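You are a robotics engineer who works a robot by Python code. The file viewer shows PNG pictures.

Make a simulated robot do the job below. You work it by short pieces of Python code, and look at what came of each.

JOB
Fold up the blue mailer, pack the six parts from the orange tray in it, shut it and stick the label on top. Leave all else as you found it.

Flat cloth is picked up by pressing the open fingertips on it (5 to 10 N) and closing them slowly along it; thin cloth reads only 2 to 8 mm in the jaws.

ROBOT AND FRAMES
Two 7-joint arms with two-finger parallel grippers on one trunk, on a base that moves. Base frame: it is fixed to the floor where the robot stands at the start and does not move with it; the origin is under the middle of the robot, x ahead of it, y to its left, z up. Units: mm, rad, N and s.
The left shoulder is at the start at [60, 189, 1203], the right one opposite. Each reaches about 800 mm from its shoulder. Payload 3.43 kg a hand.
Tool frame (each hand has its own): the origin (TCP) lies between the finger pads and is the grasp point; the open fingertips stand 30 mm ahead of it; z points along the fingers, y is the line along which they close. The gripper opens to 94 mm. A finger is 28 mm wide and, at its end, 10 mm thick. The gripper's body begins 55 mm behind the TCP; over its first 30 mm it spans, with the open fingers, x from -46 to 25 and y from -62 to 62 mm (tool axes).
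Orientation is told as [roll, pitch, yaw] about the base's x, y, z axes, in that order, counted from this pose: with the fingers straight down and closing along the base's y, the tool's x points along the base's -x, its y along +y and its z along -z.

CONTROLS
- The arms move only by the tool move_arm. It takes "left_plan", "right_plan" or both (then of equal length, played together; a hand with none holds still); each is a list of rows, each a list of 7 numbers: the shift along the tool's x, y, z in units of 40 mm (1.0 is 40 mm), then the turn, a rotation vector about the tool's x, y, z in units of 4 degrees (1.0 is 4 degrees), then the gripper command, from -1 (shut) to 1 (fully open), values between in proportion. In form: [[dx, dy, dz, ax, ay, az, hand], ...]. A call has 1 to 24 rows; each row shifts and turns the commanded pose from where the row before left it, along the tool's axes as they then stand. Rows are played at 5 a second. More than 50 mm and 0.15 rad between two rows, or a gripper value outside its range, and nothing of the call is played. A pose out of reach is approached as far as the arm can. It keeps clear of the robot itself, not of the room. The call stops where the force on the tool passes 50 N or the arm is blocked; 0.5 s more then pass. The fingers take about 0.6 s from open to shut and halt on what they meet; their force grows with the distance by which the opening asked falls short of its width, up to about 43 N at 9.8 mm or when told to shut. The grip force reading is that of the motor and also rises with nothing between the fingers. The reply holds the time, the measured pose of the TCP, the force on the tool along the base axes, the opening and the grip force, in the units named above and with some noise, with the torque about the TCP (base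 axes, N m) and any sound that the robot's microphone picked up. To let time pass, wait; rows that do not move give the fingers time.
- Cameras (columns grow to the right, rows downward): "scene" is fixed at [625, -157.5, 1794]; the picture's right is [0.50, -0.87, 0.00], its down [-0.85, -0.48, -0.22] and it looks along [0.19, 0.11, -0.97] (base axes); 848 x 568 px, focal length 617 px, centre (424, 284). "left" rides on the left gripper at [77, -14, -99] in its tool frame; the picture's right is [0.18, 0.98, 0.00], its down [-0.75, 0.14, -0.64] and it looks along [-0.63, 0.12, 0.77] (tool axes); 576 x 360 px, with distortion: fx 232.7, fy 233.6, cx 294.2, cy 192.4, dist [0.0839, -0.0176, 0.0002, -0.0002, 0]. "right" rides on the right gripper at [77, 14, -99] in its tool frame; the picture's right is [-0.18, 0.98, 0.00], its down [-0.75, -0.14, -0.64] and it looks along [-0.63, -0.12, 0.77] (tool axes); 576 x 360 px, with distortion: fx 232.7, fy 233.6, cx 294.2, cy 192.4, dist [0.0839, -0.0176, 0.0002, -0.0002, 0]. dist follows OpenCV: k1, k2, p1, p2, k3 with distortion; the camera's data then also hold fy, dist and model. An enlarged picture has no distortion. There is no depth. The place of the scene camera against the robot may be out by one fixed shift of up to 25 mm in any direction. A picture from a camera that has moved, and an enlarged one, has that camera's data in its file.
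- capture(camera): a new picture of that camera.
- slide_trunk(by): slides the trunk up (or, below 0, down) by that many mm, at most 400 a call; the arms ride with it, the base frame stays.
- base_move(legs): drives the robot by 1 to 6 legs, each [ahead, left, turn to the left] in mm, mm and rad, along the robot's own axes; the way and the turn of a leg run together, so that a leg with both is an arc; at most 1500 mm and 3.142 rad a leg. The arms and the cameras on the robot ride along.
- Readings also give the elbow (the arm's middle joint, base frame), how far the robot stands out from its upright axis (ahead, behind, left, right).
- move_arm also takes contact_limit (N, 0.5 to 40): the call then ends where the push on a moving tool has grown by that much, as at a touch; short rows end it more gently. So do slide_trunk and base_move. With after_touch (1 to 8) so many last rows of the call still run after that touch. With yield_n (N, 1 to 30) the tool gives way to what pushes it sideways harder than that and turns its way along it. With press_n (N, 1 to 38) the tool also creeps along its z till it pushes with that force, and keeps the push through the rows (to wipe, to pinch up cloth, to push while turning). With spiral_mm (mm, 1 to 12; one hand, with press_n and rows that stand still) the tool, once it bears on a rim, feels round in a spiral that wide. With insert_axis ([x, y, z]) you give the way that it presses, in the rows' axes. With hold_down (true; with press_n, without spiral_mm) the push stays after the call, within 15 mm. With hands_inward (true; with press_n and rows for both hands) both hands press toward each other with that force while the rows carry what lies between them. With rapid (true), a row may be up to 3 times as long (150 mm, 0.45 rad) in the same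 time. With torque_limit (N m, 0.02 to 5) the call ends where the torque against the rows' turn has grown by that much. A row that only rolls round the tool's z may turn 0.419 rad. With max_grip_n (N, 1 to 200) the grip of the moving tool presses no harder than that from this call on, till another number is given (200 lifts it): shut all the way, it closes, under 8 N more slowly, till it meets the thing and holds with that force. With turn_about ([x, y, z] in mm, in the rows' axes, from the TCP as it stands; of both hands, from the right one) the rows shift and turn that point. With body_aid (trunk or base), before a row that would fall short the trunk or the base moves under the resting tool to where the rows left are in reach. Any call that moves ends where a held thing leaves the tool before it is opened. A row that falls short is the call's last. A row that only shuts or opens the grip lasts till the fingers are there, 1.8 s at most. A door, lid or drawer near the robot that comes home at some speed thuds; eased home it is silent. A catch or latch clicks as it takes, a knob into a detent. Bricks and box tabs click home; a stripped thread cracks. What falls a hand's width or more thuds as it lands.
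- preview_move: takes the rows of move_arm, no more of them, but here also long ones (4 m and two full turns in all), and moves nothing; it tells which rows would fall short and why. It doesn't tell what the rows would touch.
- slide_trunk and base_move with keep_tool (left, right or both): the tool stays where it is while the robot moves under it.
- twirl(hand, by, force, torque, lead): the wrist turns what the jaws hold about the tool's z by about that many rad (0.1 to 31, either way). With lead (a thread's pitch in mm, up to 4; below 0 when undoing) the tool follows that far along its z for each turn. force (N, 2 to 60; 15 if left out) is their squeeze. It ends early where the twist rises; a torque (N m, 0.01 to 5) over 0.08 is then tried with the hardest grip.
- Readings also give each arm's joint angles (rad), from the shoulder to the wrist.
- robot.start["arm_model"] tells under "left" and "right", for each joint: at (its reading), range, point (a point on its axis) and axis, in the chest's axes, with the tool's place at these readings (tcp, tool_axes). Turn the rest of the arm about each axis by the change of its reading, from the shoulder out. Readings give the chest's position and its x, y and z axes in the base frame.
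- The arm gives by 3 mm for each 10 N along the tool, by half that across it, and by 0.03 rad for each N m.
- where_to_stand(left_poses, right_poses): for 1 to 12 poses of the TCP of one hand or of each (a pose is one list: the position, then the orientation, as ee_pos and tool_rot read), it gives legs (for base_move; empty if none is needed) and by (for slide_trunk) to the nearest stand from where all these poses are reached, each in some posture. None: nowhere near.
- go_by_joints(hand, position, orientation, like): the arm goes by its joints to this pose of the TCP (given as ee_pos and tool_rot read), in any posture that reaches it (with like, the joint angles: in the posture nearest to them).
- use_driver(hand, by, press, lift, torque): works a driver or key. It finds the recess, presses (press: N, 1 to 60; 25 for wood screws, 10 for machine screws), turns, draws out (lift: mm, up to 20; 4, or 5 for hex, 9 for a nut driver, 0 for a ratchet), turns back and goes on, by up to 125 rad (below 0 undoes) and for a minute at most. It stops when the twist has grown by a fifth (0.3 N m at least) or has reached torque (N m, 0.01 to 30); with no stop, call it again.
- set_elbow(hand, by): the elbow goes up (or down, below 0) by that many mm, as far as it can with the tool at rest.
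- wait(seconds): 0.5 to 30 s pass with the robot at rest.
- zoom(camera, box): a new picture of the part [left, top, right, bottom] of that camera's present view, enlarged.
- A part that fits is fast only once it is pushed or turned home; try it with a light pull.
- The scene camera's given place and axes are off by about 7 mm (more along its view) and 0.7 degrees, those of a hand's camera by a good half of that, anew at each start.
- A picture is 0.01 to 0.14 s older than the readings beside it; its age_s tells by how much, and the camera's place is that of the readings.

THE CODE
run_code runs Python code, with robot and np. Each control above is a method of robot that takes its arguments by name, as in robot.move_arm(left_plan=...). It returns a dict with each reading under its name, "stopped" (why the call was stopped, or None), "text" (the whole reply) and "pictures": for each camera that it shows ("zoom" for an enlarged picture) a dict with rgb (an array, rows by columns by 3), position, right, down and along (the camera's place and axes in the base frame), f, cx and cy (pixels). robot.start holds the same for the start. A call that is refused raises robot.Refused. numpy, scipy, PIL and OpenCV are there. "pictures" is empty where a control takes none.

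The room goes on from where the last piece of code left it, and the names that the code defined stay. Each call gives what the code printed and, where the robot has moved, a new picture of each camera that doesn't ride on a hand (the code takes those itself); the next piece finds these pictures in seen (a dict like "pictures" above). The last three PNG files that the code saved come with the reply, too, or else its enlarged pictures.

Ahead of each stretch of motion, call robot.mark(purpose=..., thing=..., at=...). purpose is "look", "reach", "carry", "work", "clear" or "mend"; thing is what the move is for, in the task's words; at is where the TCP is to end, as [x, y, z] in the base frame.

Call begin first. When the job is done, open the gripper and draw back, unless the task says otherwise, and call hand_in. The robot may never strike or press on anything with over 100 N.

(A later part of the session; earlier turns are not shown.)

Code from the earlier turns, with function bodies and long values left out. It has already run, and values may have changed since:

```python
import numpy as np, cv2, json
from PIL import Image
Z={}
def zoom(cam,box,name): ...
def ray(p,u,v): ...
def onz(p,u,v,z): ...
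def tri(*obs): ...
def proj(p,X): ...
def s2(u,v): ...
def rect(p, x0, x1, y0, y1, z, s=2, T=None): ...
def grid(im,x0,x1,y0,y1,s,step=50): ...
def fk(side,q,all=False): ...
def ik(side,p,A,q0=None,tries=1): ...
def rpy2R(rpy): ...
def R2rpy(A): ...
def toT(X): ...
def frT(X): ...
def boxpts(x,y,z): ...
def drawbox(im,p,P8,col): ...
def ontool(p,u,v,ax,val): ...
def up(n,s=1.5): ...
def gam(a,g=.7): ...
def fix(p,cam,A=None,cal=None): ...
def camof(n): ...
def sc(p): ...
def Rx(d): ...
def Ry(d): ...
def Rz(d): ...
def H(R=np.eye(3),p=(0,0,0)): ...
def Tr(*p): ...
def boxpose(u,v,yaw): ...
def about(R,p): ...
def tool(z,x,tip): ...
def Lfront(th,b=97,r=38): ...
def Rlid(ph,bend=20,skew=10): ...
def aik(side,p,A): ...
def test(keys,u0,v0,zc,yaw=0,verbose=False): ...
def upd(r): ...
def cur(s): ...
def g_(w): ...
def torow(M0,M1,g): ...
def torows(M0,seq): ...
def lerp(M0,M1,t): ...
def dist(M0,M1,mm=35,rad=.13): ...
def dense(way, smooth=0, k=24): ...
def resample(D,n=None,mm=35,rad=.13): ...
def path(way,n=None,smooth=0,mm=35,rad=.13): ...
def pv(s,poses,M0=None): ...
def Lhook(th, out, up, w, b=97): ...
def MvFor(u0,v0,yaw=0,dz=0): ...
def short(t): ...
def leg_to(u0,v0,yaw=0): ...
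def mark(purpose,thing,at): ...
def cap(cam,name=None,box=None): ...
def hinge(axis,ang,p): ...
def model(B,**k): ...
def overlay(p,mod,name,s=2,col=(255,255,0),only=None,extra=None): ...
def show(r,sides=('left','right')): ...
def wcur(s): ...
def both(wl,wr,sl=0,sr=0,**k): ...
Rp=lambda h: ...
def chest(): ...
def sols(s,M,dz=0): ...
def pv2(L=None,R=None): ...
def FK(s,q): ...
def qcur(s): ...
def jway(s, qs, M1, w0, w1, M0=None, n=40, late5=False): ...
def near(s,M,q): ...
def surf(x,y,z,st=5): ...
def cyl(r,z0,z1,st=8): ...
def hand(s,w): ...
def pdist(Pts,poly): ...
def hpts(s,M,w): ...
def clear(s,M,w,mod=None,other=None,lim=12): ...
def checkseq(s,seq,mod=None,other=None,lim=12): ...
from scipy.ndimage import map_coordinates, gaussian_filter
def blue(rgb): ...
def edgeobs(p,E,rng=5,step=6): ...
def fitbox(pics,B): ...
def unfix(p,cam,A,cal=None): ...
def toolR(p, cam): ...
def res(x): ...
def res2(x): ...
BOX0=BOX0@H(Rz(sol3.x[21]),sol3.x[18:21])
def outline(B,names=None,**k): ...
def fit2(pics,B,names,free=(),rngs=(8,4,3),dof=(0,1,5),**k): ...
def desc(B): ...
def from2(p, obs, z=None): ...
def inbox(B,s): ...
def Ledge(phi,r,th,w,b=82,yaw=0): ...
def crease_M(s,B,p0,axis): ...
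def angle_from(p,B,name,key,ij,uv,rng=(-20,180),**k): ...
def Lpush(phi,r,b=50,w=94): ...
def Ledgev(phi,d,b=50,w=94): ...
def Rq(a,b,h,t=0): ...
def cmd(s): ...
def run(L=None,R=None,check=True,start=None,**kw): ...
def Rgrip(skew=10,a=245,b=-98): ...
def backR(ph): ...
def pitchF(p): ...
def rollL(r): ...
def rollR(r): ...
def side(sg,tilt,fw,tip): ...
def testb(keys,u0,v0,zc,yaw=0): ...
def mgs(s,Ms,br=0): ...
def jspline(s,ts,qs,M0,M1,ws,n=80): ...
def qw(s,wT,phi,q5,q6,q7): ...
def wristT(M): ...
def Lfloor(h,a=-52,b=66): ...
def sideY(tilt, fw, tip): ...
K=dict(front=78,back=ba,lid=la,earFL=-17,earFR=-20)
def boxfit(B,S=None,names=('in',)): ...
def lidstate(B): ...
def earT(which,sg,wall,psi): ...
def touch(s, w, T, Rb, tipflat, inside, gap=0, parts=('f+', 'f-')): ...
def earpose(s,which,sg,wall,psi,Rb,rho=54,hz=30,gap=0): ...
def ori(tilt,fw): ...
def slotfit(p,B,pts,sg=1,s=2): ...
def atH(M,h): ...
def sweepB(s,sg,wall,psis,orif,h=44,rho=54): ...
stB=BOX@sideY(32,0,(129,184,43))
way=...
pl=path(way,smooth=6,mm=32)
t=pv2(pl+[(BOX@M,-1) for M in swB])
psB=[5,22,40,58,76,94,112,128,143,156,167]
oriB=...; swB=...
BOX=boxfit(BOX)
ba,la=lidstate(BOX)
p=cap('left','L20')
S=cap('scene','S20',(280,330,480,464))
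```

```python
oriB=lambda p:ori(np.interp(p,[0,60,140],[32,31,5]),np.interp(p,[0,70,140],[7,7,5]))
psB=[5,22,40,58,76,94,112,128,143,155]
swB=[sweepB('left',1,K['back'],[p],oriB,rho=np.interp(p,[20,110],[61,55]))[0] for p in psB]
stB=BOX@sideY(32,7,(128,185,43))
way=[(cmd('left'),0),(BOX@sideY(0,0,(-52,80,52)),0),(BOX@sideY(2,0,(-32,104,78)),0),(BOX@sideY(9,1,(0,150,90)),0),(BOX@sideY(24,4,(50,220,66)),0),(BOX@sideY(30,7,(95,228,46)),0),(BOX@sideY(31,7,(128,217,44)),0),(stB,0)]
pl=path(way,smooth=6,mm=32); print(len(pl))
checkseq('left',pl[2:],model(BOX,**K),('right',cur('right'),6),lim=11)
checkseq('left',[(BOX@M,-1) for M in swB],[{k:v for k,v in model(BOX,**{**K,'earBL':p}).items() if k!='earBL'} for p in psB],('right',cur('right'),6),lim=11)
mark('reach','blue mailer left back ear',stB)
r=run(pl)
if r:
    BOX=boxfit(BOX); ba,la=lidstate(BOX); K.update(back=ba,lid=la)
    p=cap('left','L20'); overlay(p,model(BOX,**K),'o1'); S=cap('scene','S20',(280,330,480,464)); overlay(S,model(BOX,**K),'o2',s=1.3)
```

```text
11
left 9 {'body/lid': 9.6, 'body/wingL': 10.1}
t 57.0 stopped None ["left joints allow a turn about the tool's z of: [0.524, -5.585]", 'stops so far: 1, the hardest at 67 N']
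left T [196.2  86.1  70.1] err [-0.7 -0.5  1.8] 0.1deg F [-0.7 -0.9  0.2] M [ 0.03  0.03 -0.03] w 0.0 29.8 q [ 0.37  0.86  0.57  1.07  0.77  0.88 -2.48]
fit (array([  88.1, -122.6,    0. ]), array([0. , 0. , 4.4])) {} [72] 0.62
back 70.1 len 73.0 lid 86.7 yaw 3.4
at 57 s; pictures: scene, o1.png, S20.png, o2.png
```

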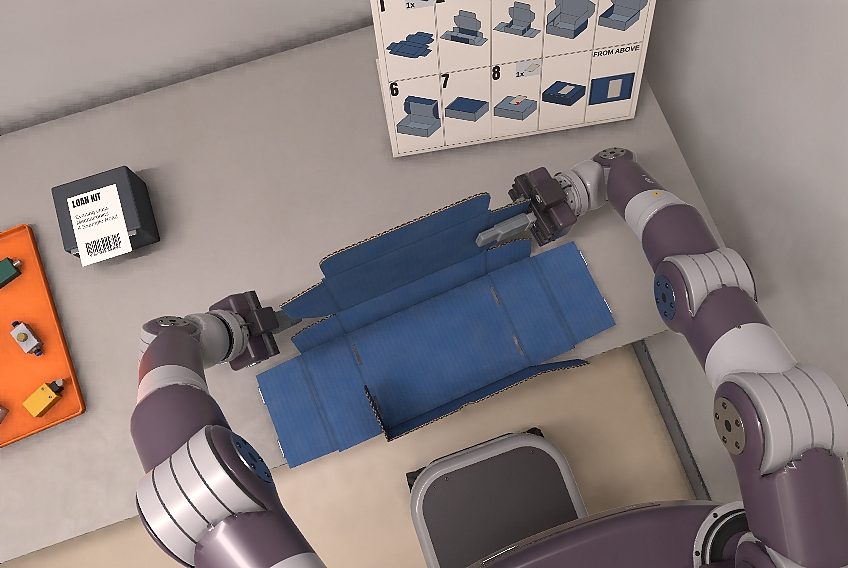

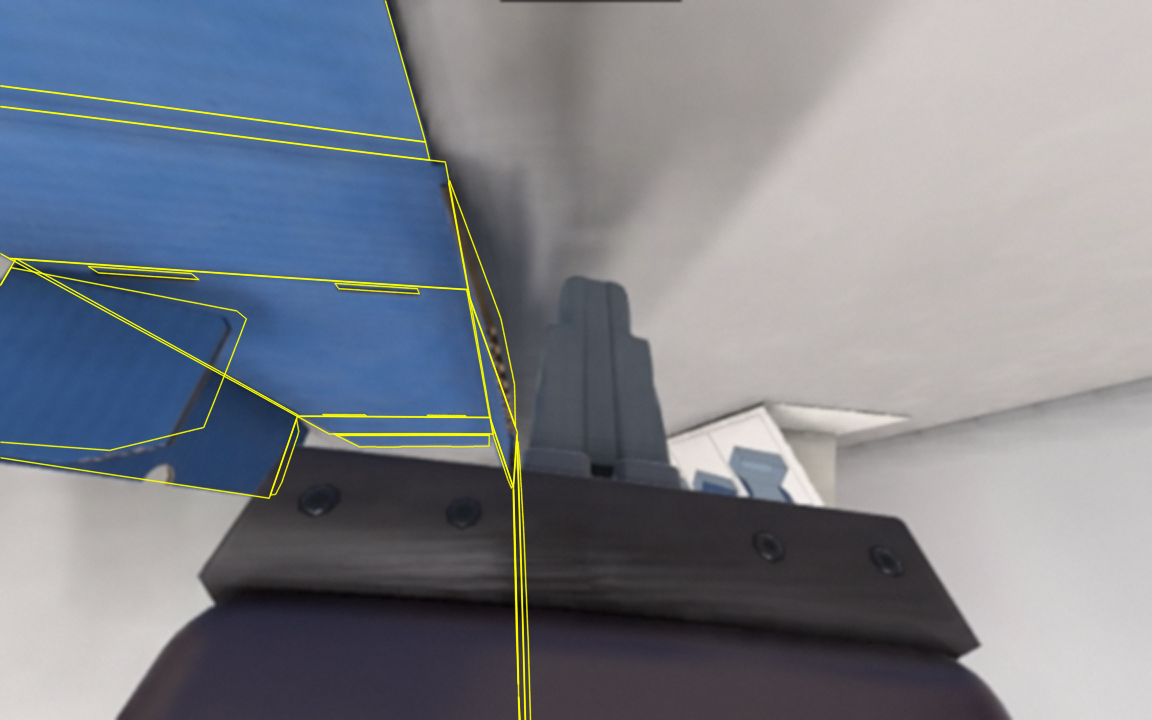

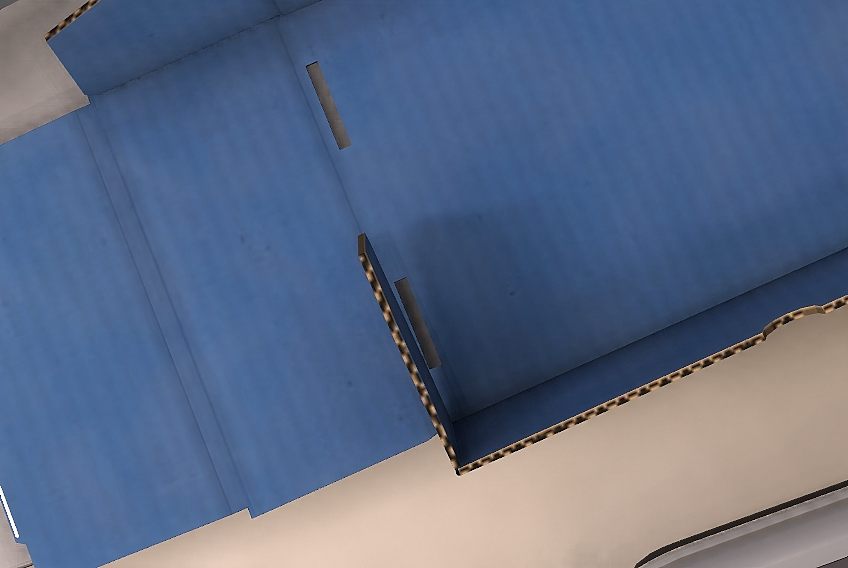

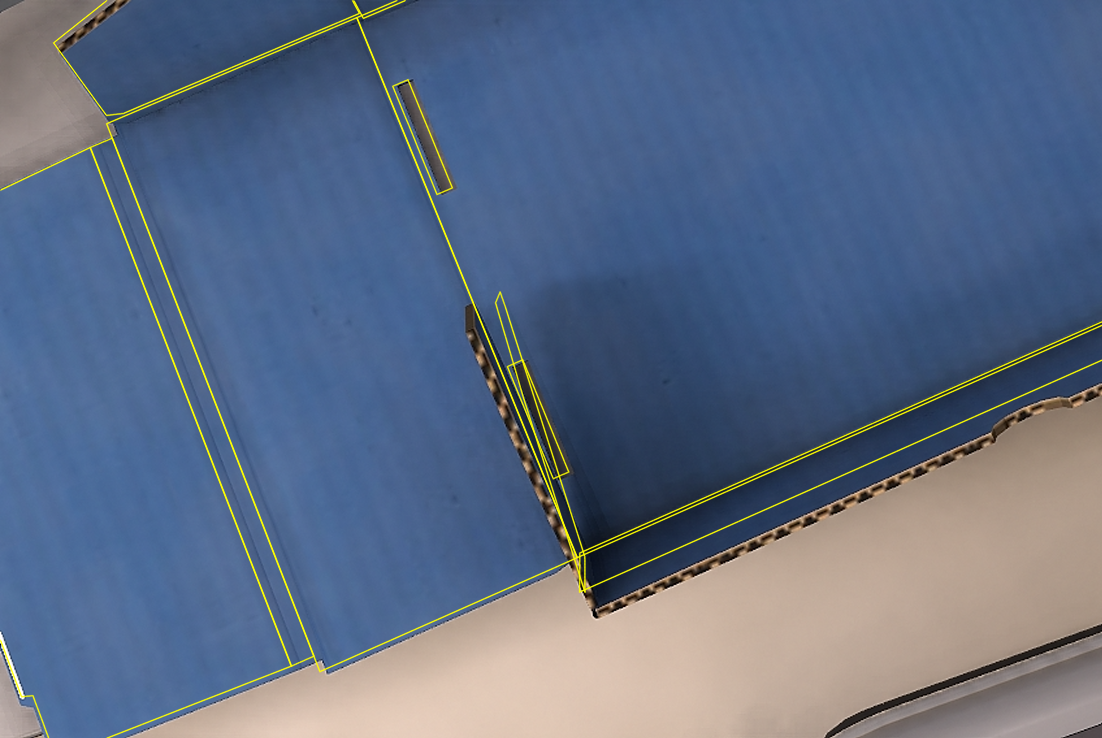

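```python
fa=angle_from(Z['S20'],BOX,'front','front',(1,2),(620,403),(40,120)); ea=angle_from(Z['S20'],BOX,'earFL','earFL',(3,3),(362,252),(60,180),front=fa[0]); print(fa,ea)
K.update(front=fa[0],earFL=ea[0])
psB=[5,22,40,58,76,94,112,128,143,155,165,172,172]; wB=[0]*7+[6,18,36,48,52,52]
swB=[sweepB('left',1,K['back'],[p],oriB,rho=np.interp(p,[20,110],[61,55]))[0] for p in psB]
pl=[(BOX@M@Tr(0,-w/2,0),g_(w)) for M,w in zip(swB,wB)]
checkseq('left',pl,[{k:v for k,v in model(BOX,**{**K,'earBL':p}).items() if k!='earBL'} for p in psB],('right',cur('right'),6),lim=10)
mark('work','blue mailer left back ear',pl[-1][0])
r=run(pl)
if r:
    show(r,['right']); BOX=boxfit(BOX); ba,la=lidstate(BOX); K.update(back=ba,lid=la)
    p=cap('left','L21'); overlay(p,model(BOX,**{**K,'earBL':172}),'o1'); S=cap('scene','S21',(280,280,480,414))
```

```text
(np.float64(75.5), np.float64(0.7)) (np.float64(89.0), np.float64(9.1))
left 11 {'f+/back': 9.0}
left 12 {'f+/back': 9.0}
t 59.0 stopped stopped in row 8 (left hand): the force on the tool passed its limit at 55 N (the readings are from after the stop); the commanded pose is now the measured one ["left joints allow a turn about the tool's z of: [0.873, -5.76]", 'stops so far: 2, the hardest at 67 N', 'stopped in row 8 (left hand): the force on the tool passed its limit at 55 N (the readings are from after the stop); the commanded pose is now the measured one']
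left T [113.8  25.5  75.5] err [-17.   72.3   4.7] 15.7deg F [0.  1.6 0.5] M [ 0.01 -0.01  0.02] w 0.1 0.0 q [ 0.2   0.43  0.84  1.49  0.91  0.47 -2.52]
t 59.0 stopped stopped in row 8 (left hand): the force on the tool passed its limit at 55 N (the readings are from after the stop); the commanded pose is now the measured one ["left joints allow a turn about the tool's z of: [0.873, -5.76]", 'stops so far: 2, the hardest at 67 N', 'stopped in row 8 (left hand): the force on the tool passed its limit at 55 N (the readings are from after the stop); the commanded pose is now the measured one']
right T [ 211.  -263.3  156.6] err [  2.7 -17.    3.1] 1.2deg F [-0.3 -2.7  1.2] M [-0.34  0.27  0.33] w 6.4 42.9 q [ 0.21  1.43  0.42  0.46 -1.72 -1.91  0.89]
fit (array([  61.3, -120.7,    0. ]), array([ 0. ,  0. , 14.1])) {} [9] 0.04
back 70.5 len 73.2 lid 86.0 yaw -5.4
at 59 s; hardest force stop 55 N; pictures: scene, L21.png, o1.png, S21.png
```

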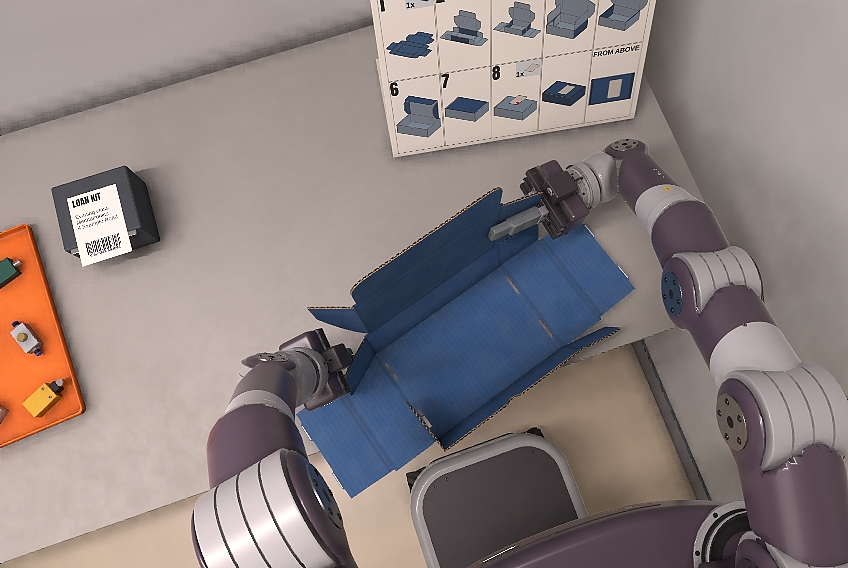

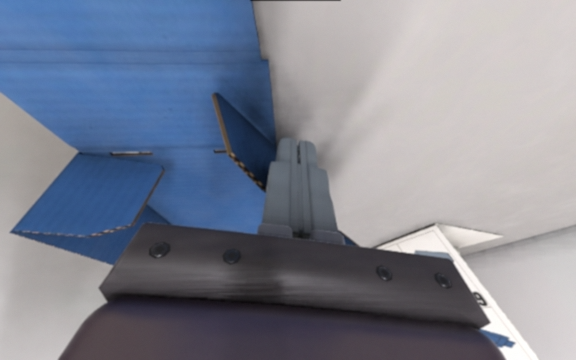

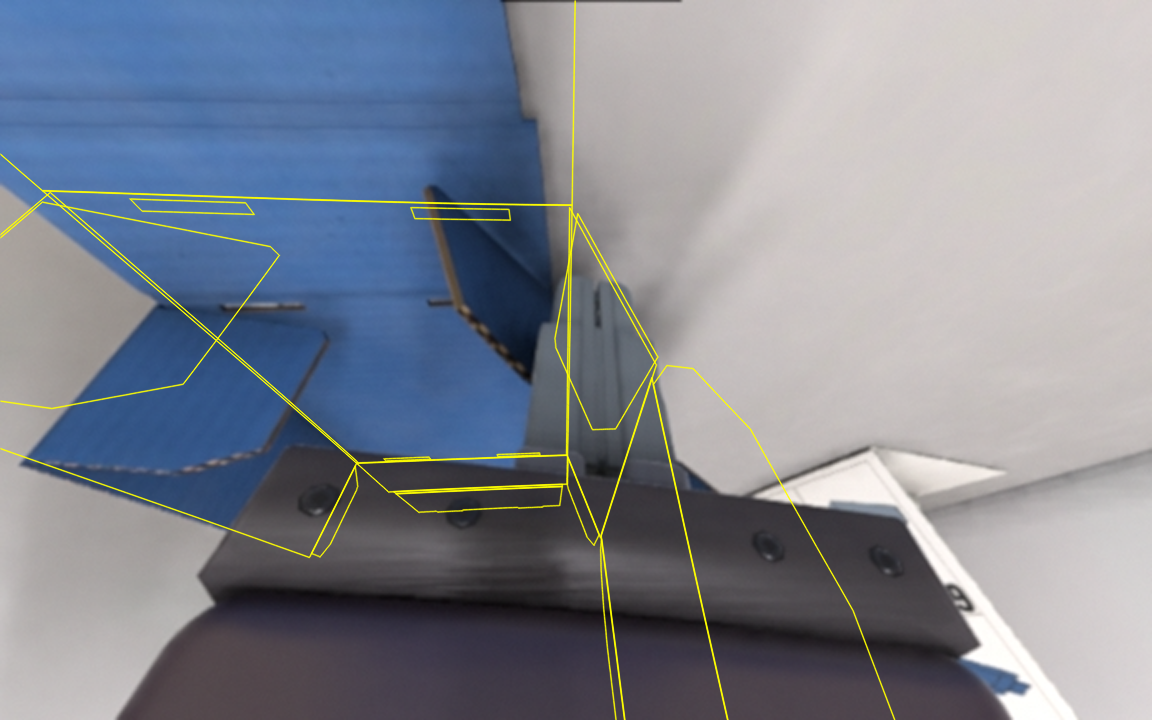

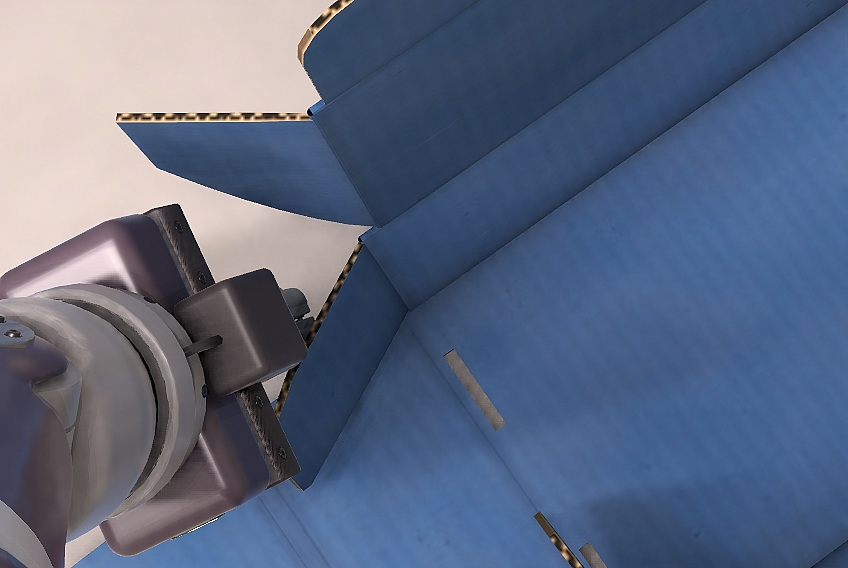

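```python
S=Z['S']
B=from2(S,[((300,414),(75,275.7)),((352,497),(-75,275.7)),((583,222),(75,-275.7)),((635,289),(-75,-275.7))])
BOX=boxfit(B,S); ba,la=lidstate(BOX); K.update(back=ba,lid=la)
S2=Z['S21']
print('ear',angle_from(S2,BOX,'earBL','earBL',(3,3),(281,402),(-20,120),**{k:v for k,v in K.items() if k!='earBL'}))
print('wing',angle_from(S2,BOX,'wingL','wingL',(5,5),(118,118),(-70,40),**K))
K.update(earBL=28,wingL=-35)
overlay(S,model(BOX,**K),'o1',s=1.4); overlay(S2,model(BOX,**K),'o2',s=1.3)
cap('scene','S21r',(440,150,650,290))
```

```text
fit (array([  70.3, -170.5,    0. ]), array([ 0. ,  0. , 16.8])) {} [52] 0.21
back 72.0 len 72.6 lid 86.0 yaw -8.1
ear (np.float64(26.5), np.float64(52.2))
wing (np.float64(-44.0), np.float64(2.0))
at 59 s; pictures: o1.png, o2.png, S21r.png
```

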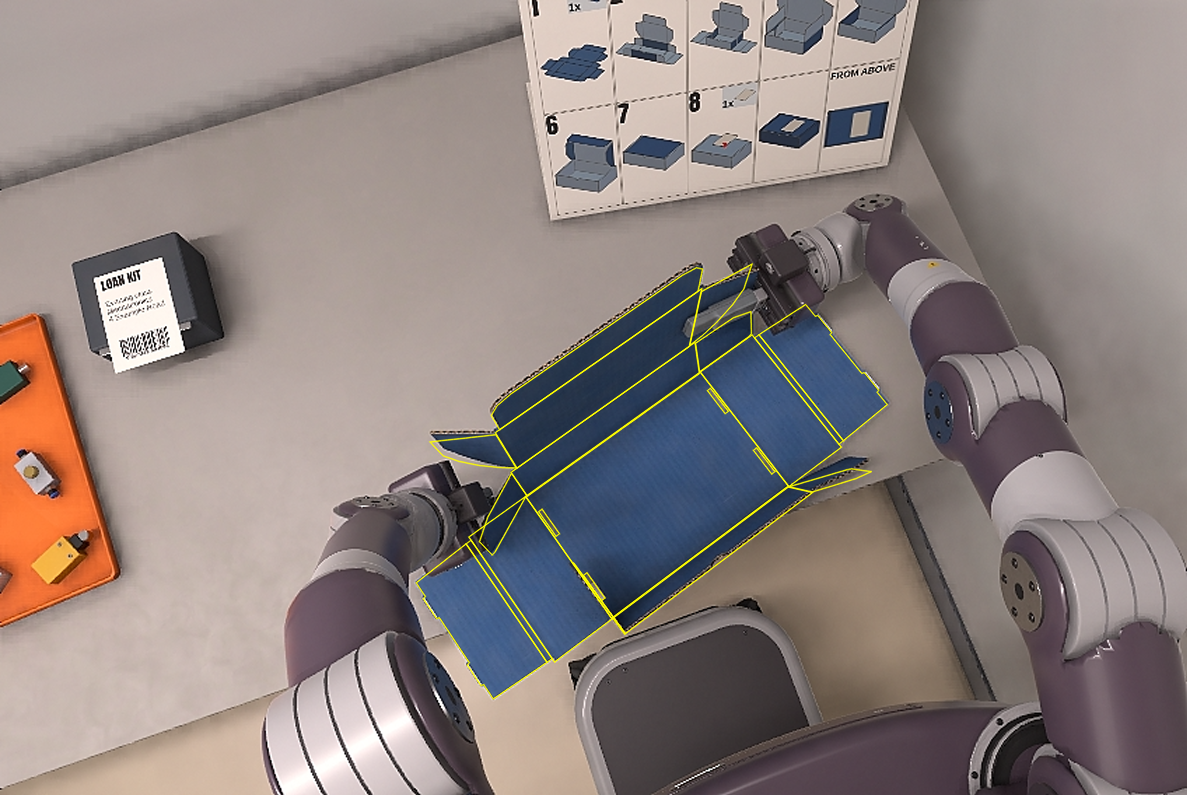

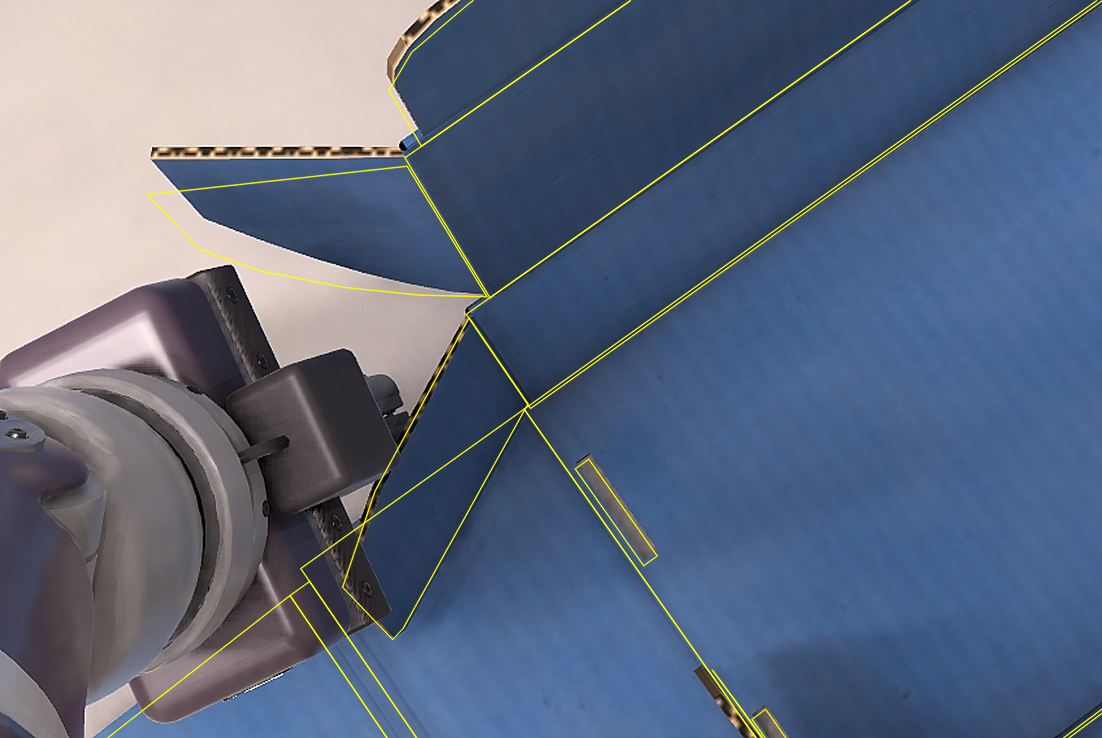

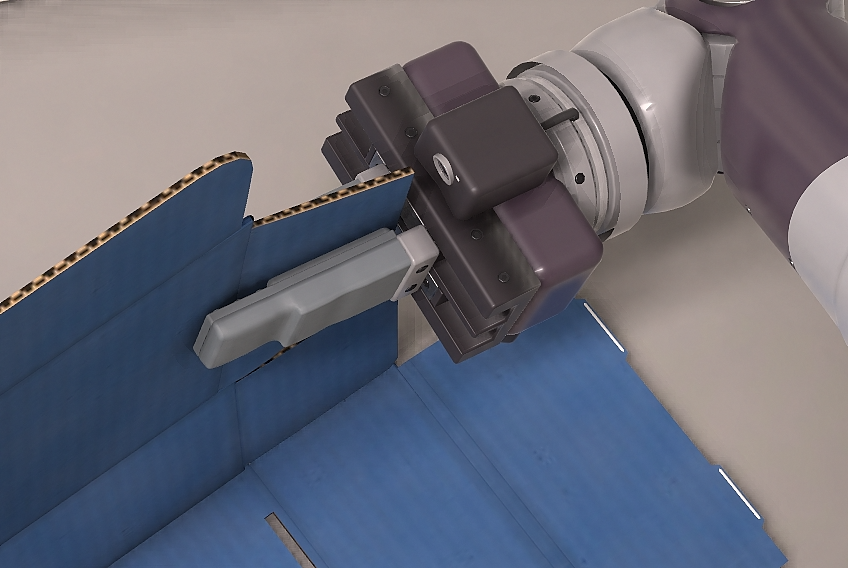

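```python
K.update(earBL=26.5,wingL=-44)
Nr=inbox(BOX,'right'); print(Nr.round(2)); print((inbox(BOX,'left')@[0,0,30,1])[:3])
Rt=BOX@Tr(0,0,-4.5)@about(Rx(-2),Nr[:3,3])@Nr
oriB=lambda p:ori(np.interp(p,[0,60,140],[24,20,5]),np.interp(p,[0,70,140],[7,6,4]))
Ms=sweepB('left',1,K['back'],[19],oriB,rho=59)[0]; print((Ms@[0,0,30,1])[:3])
pl=path([(cur('left'),0),(BOX@Tr(8,-6,0)@Ms,0),(BOX@Ms,0)],5,smooth=5)
pr=[(lerp(cur('right'),Rt,t),-1) for t in(.4,.8,1,1,1)]
checkseq('left',pl,model(BOX,**K),('right',cur('right'),6),lim=10)
mark('mend','blue mailer left back ear',pl[-1][0])
r=run(pl,pr)
BOX=boxfit(BOX); ba,la=lidstate(BOX); K.update(back=ba,lid=la)
p=cap('left','L22'); overlay(p,model(BOX,**K),'o1')
```

```text
[[  -0.05   -0.99    0.14  107.78]
 [   0.13    0.14    0.98 -129.58]
 [  -0.99    0.07    0.12  156.57]
 [   0.      0.      0.      1.  ]]
[ 99.787 164.005  47.586]
[ 96.747 185.274  41.818]
left 0 {'f-/earBL': 4.8}
left 1 {'f-/earBL': 7.4}
left 2 {'f-/earBL': 9.7}
t 60.8 stopped None ["left joints allow a turn about the tool's z of: [0.873, -5.934]", "right joints allow a turn about the tool's z of: [2.269, -4.014]", 'stops so far: 2, the hardest at 67 N']
left T [101.9  45.1  68.6] err [-0.9  0.1 -0.8] 1.0deg F [-0.  -0.1 -0.7] M [ 0.    0.01 -0.02] w 0.2 0.1 q [ 0.27  0.36  0.95  1.48  1.07  0.43 -2.58]
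right T [ 211.8 -262.5  157.4] err [0.8 0.8 5.3] 2.0deg F [ 3.2 -0.8 14.1] M [0.94 0.43 0.27] w 6.4 42.8 q [ 0.21  1.43  0.42  0.45 -1.72 -1.91  0.88]
fit (array([  71.1, -171. ,    0. ]), array([ 0. ,  0. , 16.6])) {} [48] 0.55
back 70.7 len 73.9 lid 86.8 yaw -8.2
at 61 s; pictures: scene, S.png, L22.png, o1.png
```

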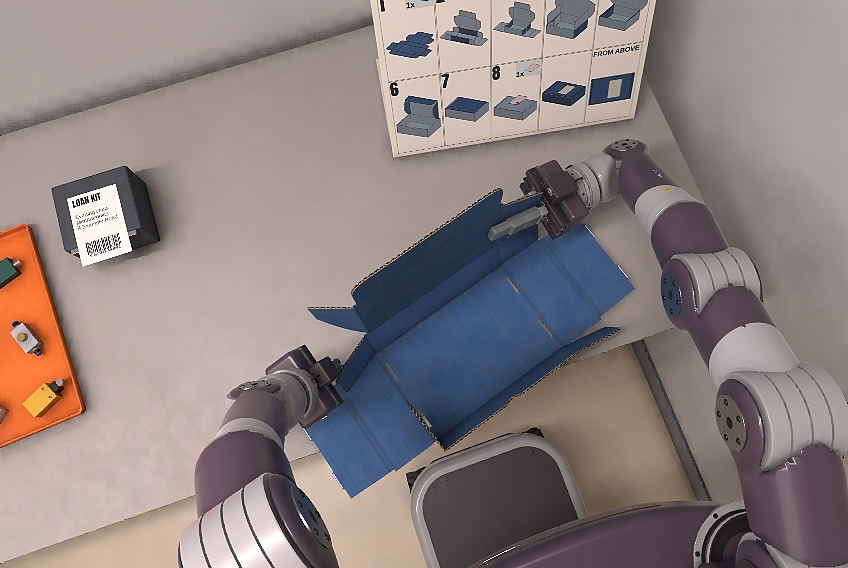

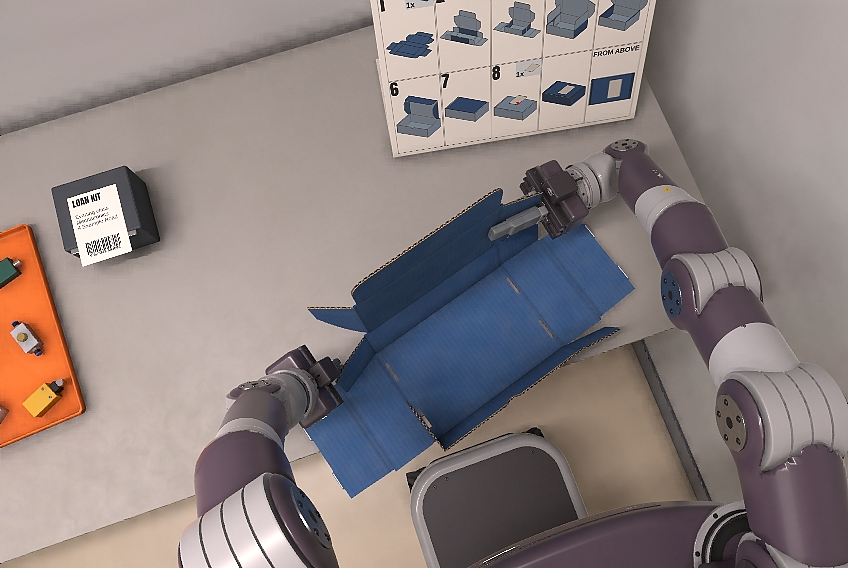

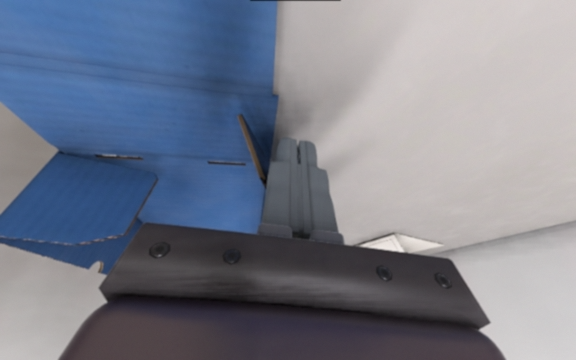

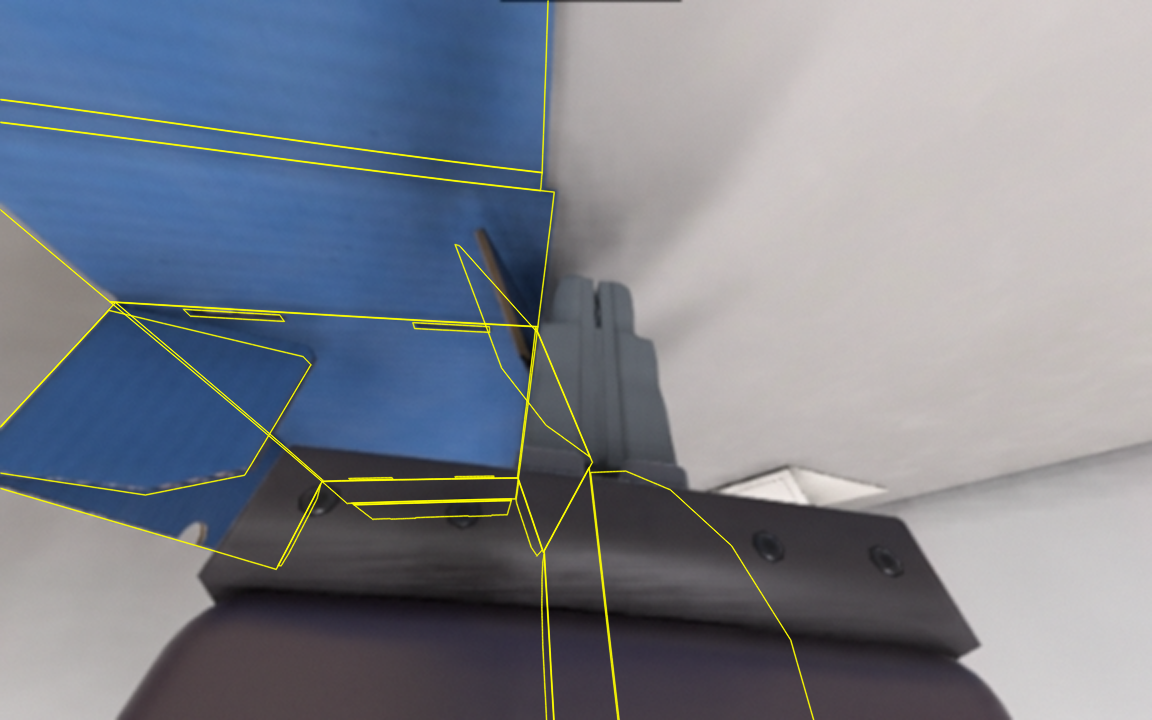

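```python
psB=[28,42,58,76,94]
pl=[(BOX@sweepB('left',1,K['back'],[p],oriB,rho=np.interp(p,[20,110],[59,56]))[0],-1) for p in psB]
checkseq('left',pl,[{k:v for k,v in model(BOX,**{**K,'earBL':p}).items() if k!='earBL'} for p in psB],('right',cur('right'),6),lim=10)
mark('work','blue mailer left back ear',pl[-1][0])
r=run(pl,contact_limit=10)
if r:
    show(r,['right']); BOX=boxfit(BOX); ba,la=lidstate(BOX); K.update(back=ba,lid=la)
    p=cap('left','L23'); overlay(p,model(BOX,**{**K,'earBL':94}),'o1')
```

```text
t 64.7 stopped None ["left joints allow a turn about the tool's z of: [1.222, -6.283]", 'stops so far: 2, the hardest at 67 N']
left T [ 62.6 -27.4  73.5] err [-0.6 -1.4  0.4] 0.2deg F [-0.3  1.4 -0.6] M [ 0.03 -0.01 -0.02] w 0.2 0.1 q [-0.02  0.26  0.93  1.69  1.13  0.22 -2.39]
t 64.7 stopped None ["left joints allow a turn about the tool's z of: [1.222, -6.283]", 'stops so far: 2, the hardest at 67 N']
right T [ 212.  -262.4  157.3] err [1.  0.9 5.2] 2.1deg F [ 2.4 -0.4 13.2] M [0.9  0.39 0.2 ] w 6.4 42.9 q [ 0.2   1.43  0.42  0.46 -1.72 -1.9   0.88]
fit (array([  72.3, -172.5,    0. ]), array([ 0. ,  0. , 16.4])) {} [31] 0.05
back 70.8 len 73.8 lid 86.7 yaw -8.1
at 65 s; pictures: scene, S.png, L23.png, o1.png
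```

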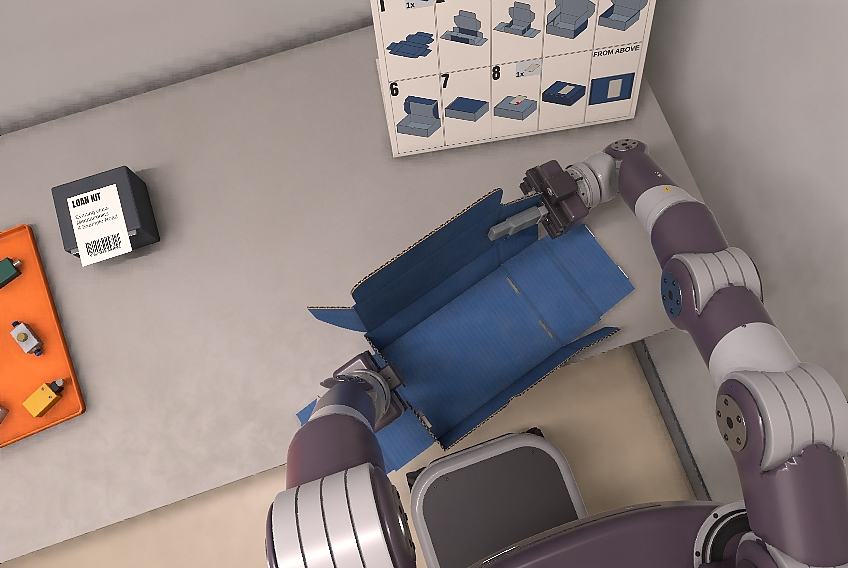

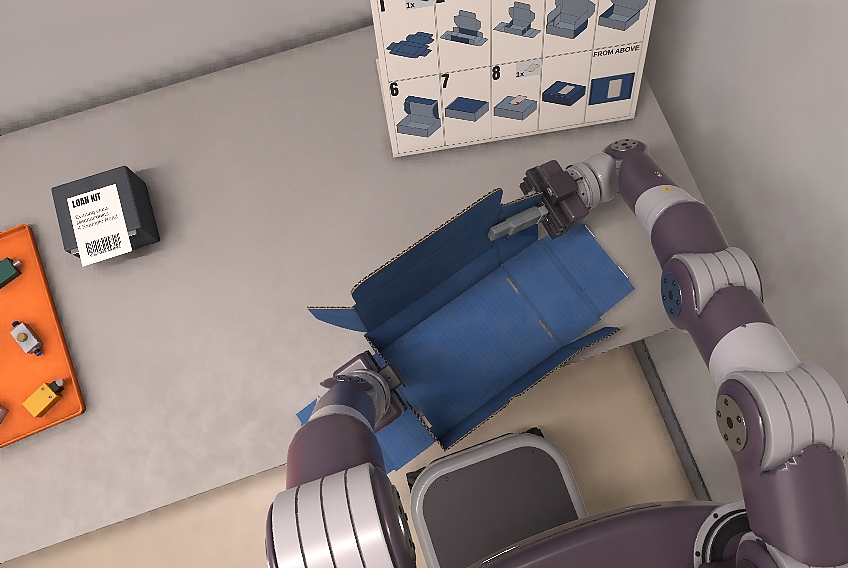

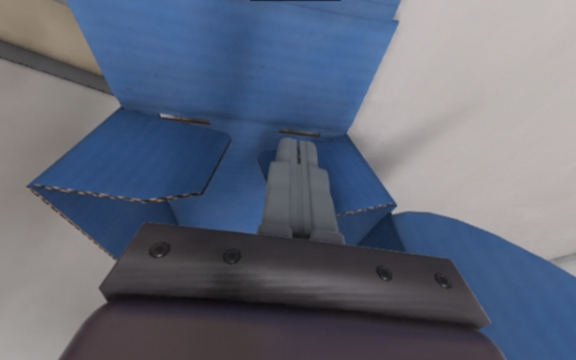

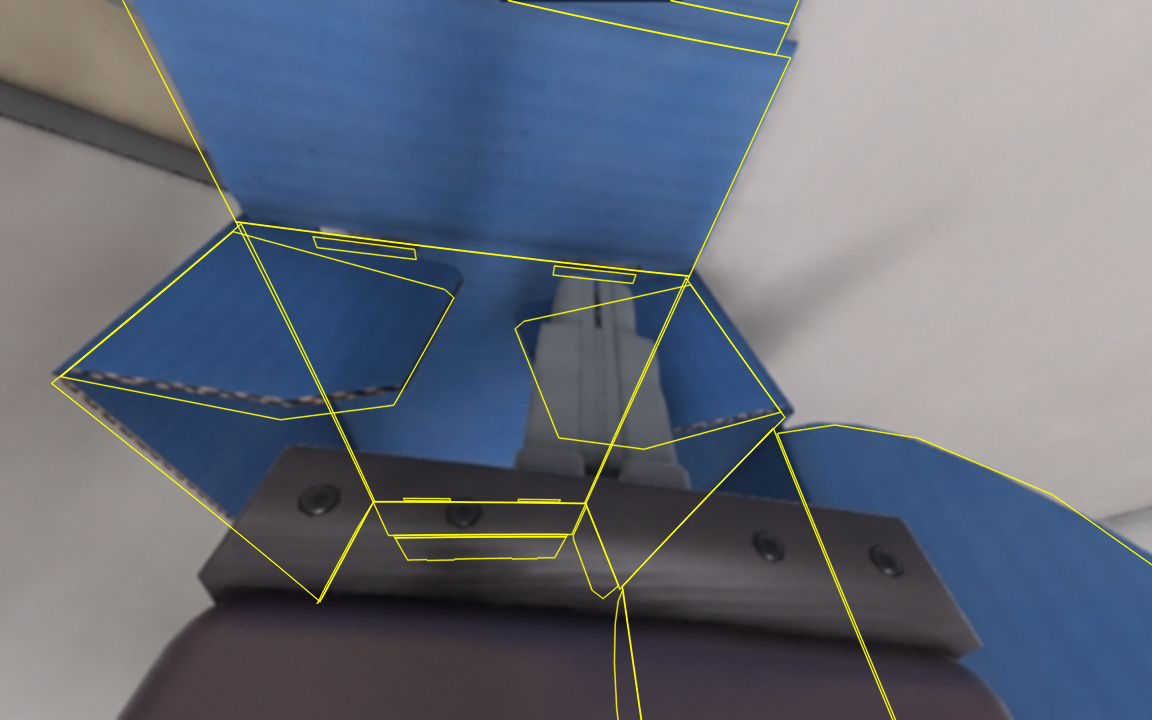

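```python
BOX=BOX@Tr(0,3,0)
oriB=lambda p:ori(np.interp(p,[94,140],[13,3]),np.interp(p,[94,130],[4,0]))
psB=[110,126,141,154,164,172]; wB=[0,10,26,44,56,62]
swB=[sweepB('left',1,K['back'],[p],oriB,rho=55)[0] for p in psB]
pl=[(BOX@M@Tr(0,-w/2,0),g_(w)) for M,w in zip(swB,wB)]
checkseq('left',pl,[{k:v for k,v in model(BOX,**{**K,'earBL':p}).items() if k!='earBL'} for p in psB],('right',cur('right'),6),lim=10)
mark('work','blue mailer left back ear',pl[-1][0])
r=run(pl,contact_limit=8)
if r:
    show(r,['right']); Bs_=boxfit(BOX); ba,la=lidstate(BOX); K.update(back=ba,lid=la)
    p=cap('left','L24'); overlay(p,model(BOX,**{**K,'earBL':172}),'o1')
```

```text
left 5 {'f+/back': 9.5}
t 68.0 stopped None ["left joints allow a turn about the tool's z of: [1.745, -4.189]", 'stops so far: 2, the hardest at 67 N']
left T [ 94.1 -88.9  74. ] err [-0.2 -0.4  0.5] 0.5deg F [-0.4  0.3  0. ] M [-0.    0.06  0.  ] w 62.1 0.0 q [-0.26  0.81  0.1   1.92  0.15  0.3  -1.17]
t 68.0 stopped None ["left joints allow a turn about the tool's z of: [1.745, -4.189]", 'stops so far: 2, the hardest at 67 N']
right T [ 212.1 -262.5  157.1] err [1.  0.8 5. ] 2.2deg F [ 2.3  0.7 13.9] M [0.88 0.33 0.18] w 6.4 43.4 q [ 0.21  1.42  0.43  0.46 -1.72 -1.9   0.88]
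fit (array([  71.8, -170.3,    0. ]), array([ 0. ,  0. , 16.2])) {} [48] 0.52
back 70.6 len 73.7 lid 86.7 yaw -8.3
at 68 s; pictures: scene, S.png, L24.png, o1.png
```

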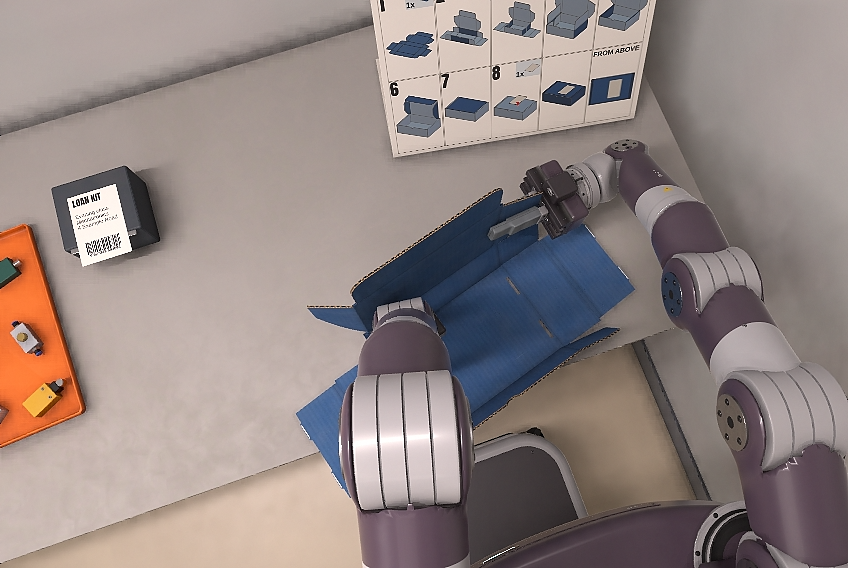

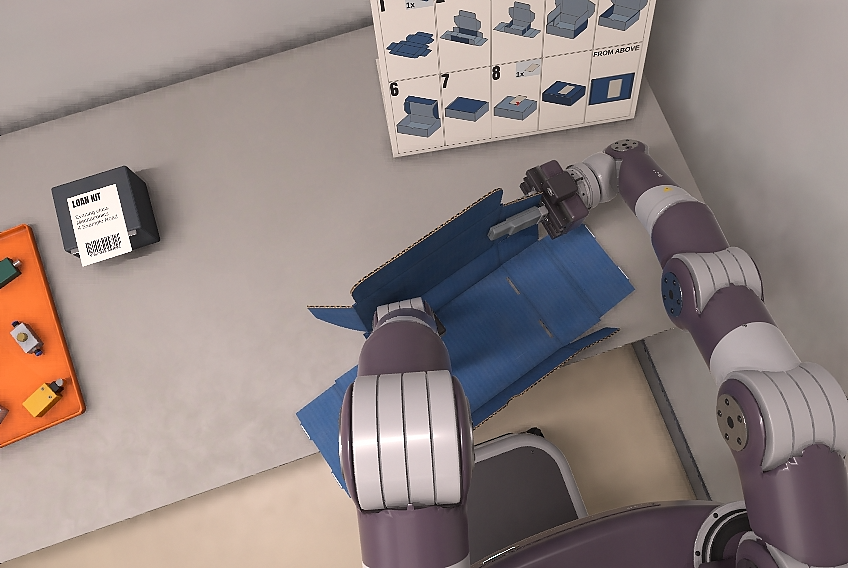

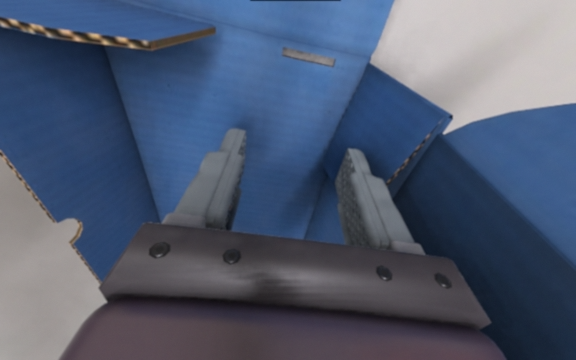

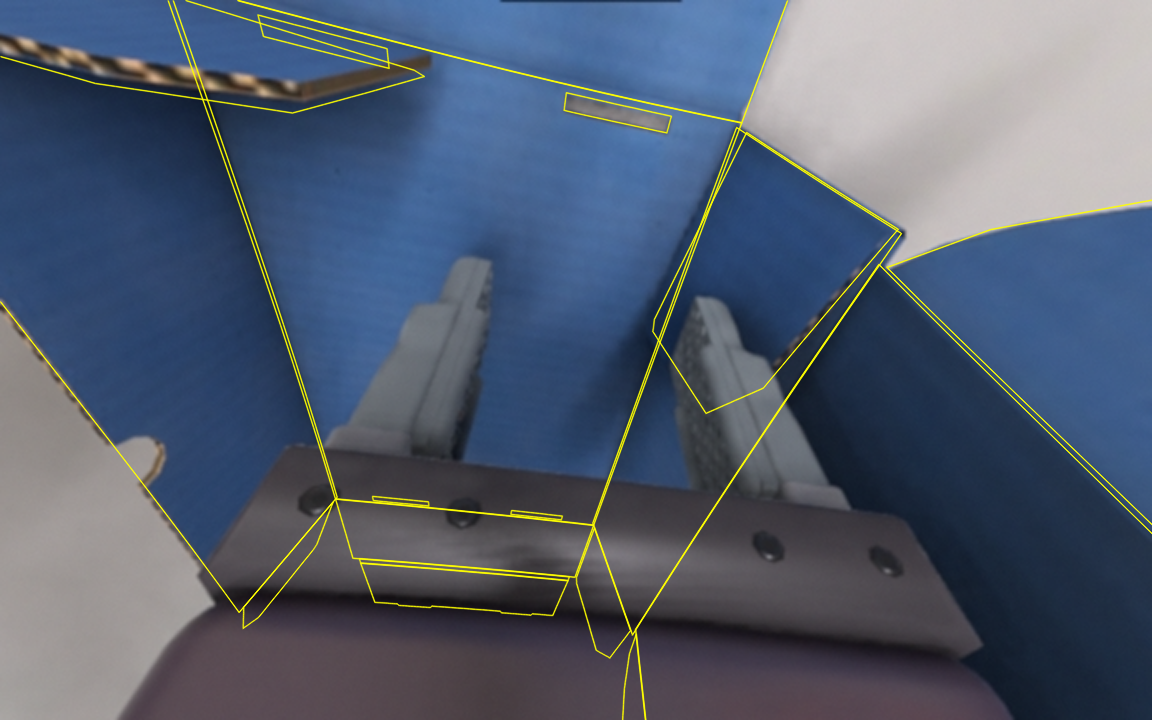

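```python
BOX=Bs_@Tr(0,.5,0)
def rectB(p,B,a0,a1,b0,b1,h=3,s=5): return rect(p,a0,a1,b0,b1,h,s,T=lambda P_:P_@B[:3,:3].T+B[:3,3])
def ruler(im,b0,b1,s):
    im=im.copy()
    for b in range(int(b0),int(b1),5):
        c_=int(round((b1-b)*s)); cv2.line(im,(c_,0),(c_,14 if b%10==0 else 7),(255,255,0),1)
        if b%20==0: cv2.putText(im,str(b),(c_-12,28),0,.4,(255,255,0),1)
    return im
def enh(im):
    g=im.astype(float); m=gaussian_filter(g,(8,8,0)); return np.clip(m+3*(g-m),0,255).astype(np.uint8)
S=cap('scene','Sw',(560,210,650,320)); 
a=rectB(sc(Z['b1']),BOX0@Tr(0,0,0),10,90,100,290,s=6); b=rectB(Z['L17'],boxpose(94.4,-119.2,1.8),-70,0,100,290,s=6); c_=rectB(Z['L20'],boxpose(88.1,-122.6,4.4),10,90,100,290,s=6)
Image.fromarray(np.vstack([ruler(enh(a),100,290,6),ruler(enh(b),100,290,6)])).save('a.png')
```

```text
at 68 s; pictures: Sw.png, a.png
```

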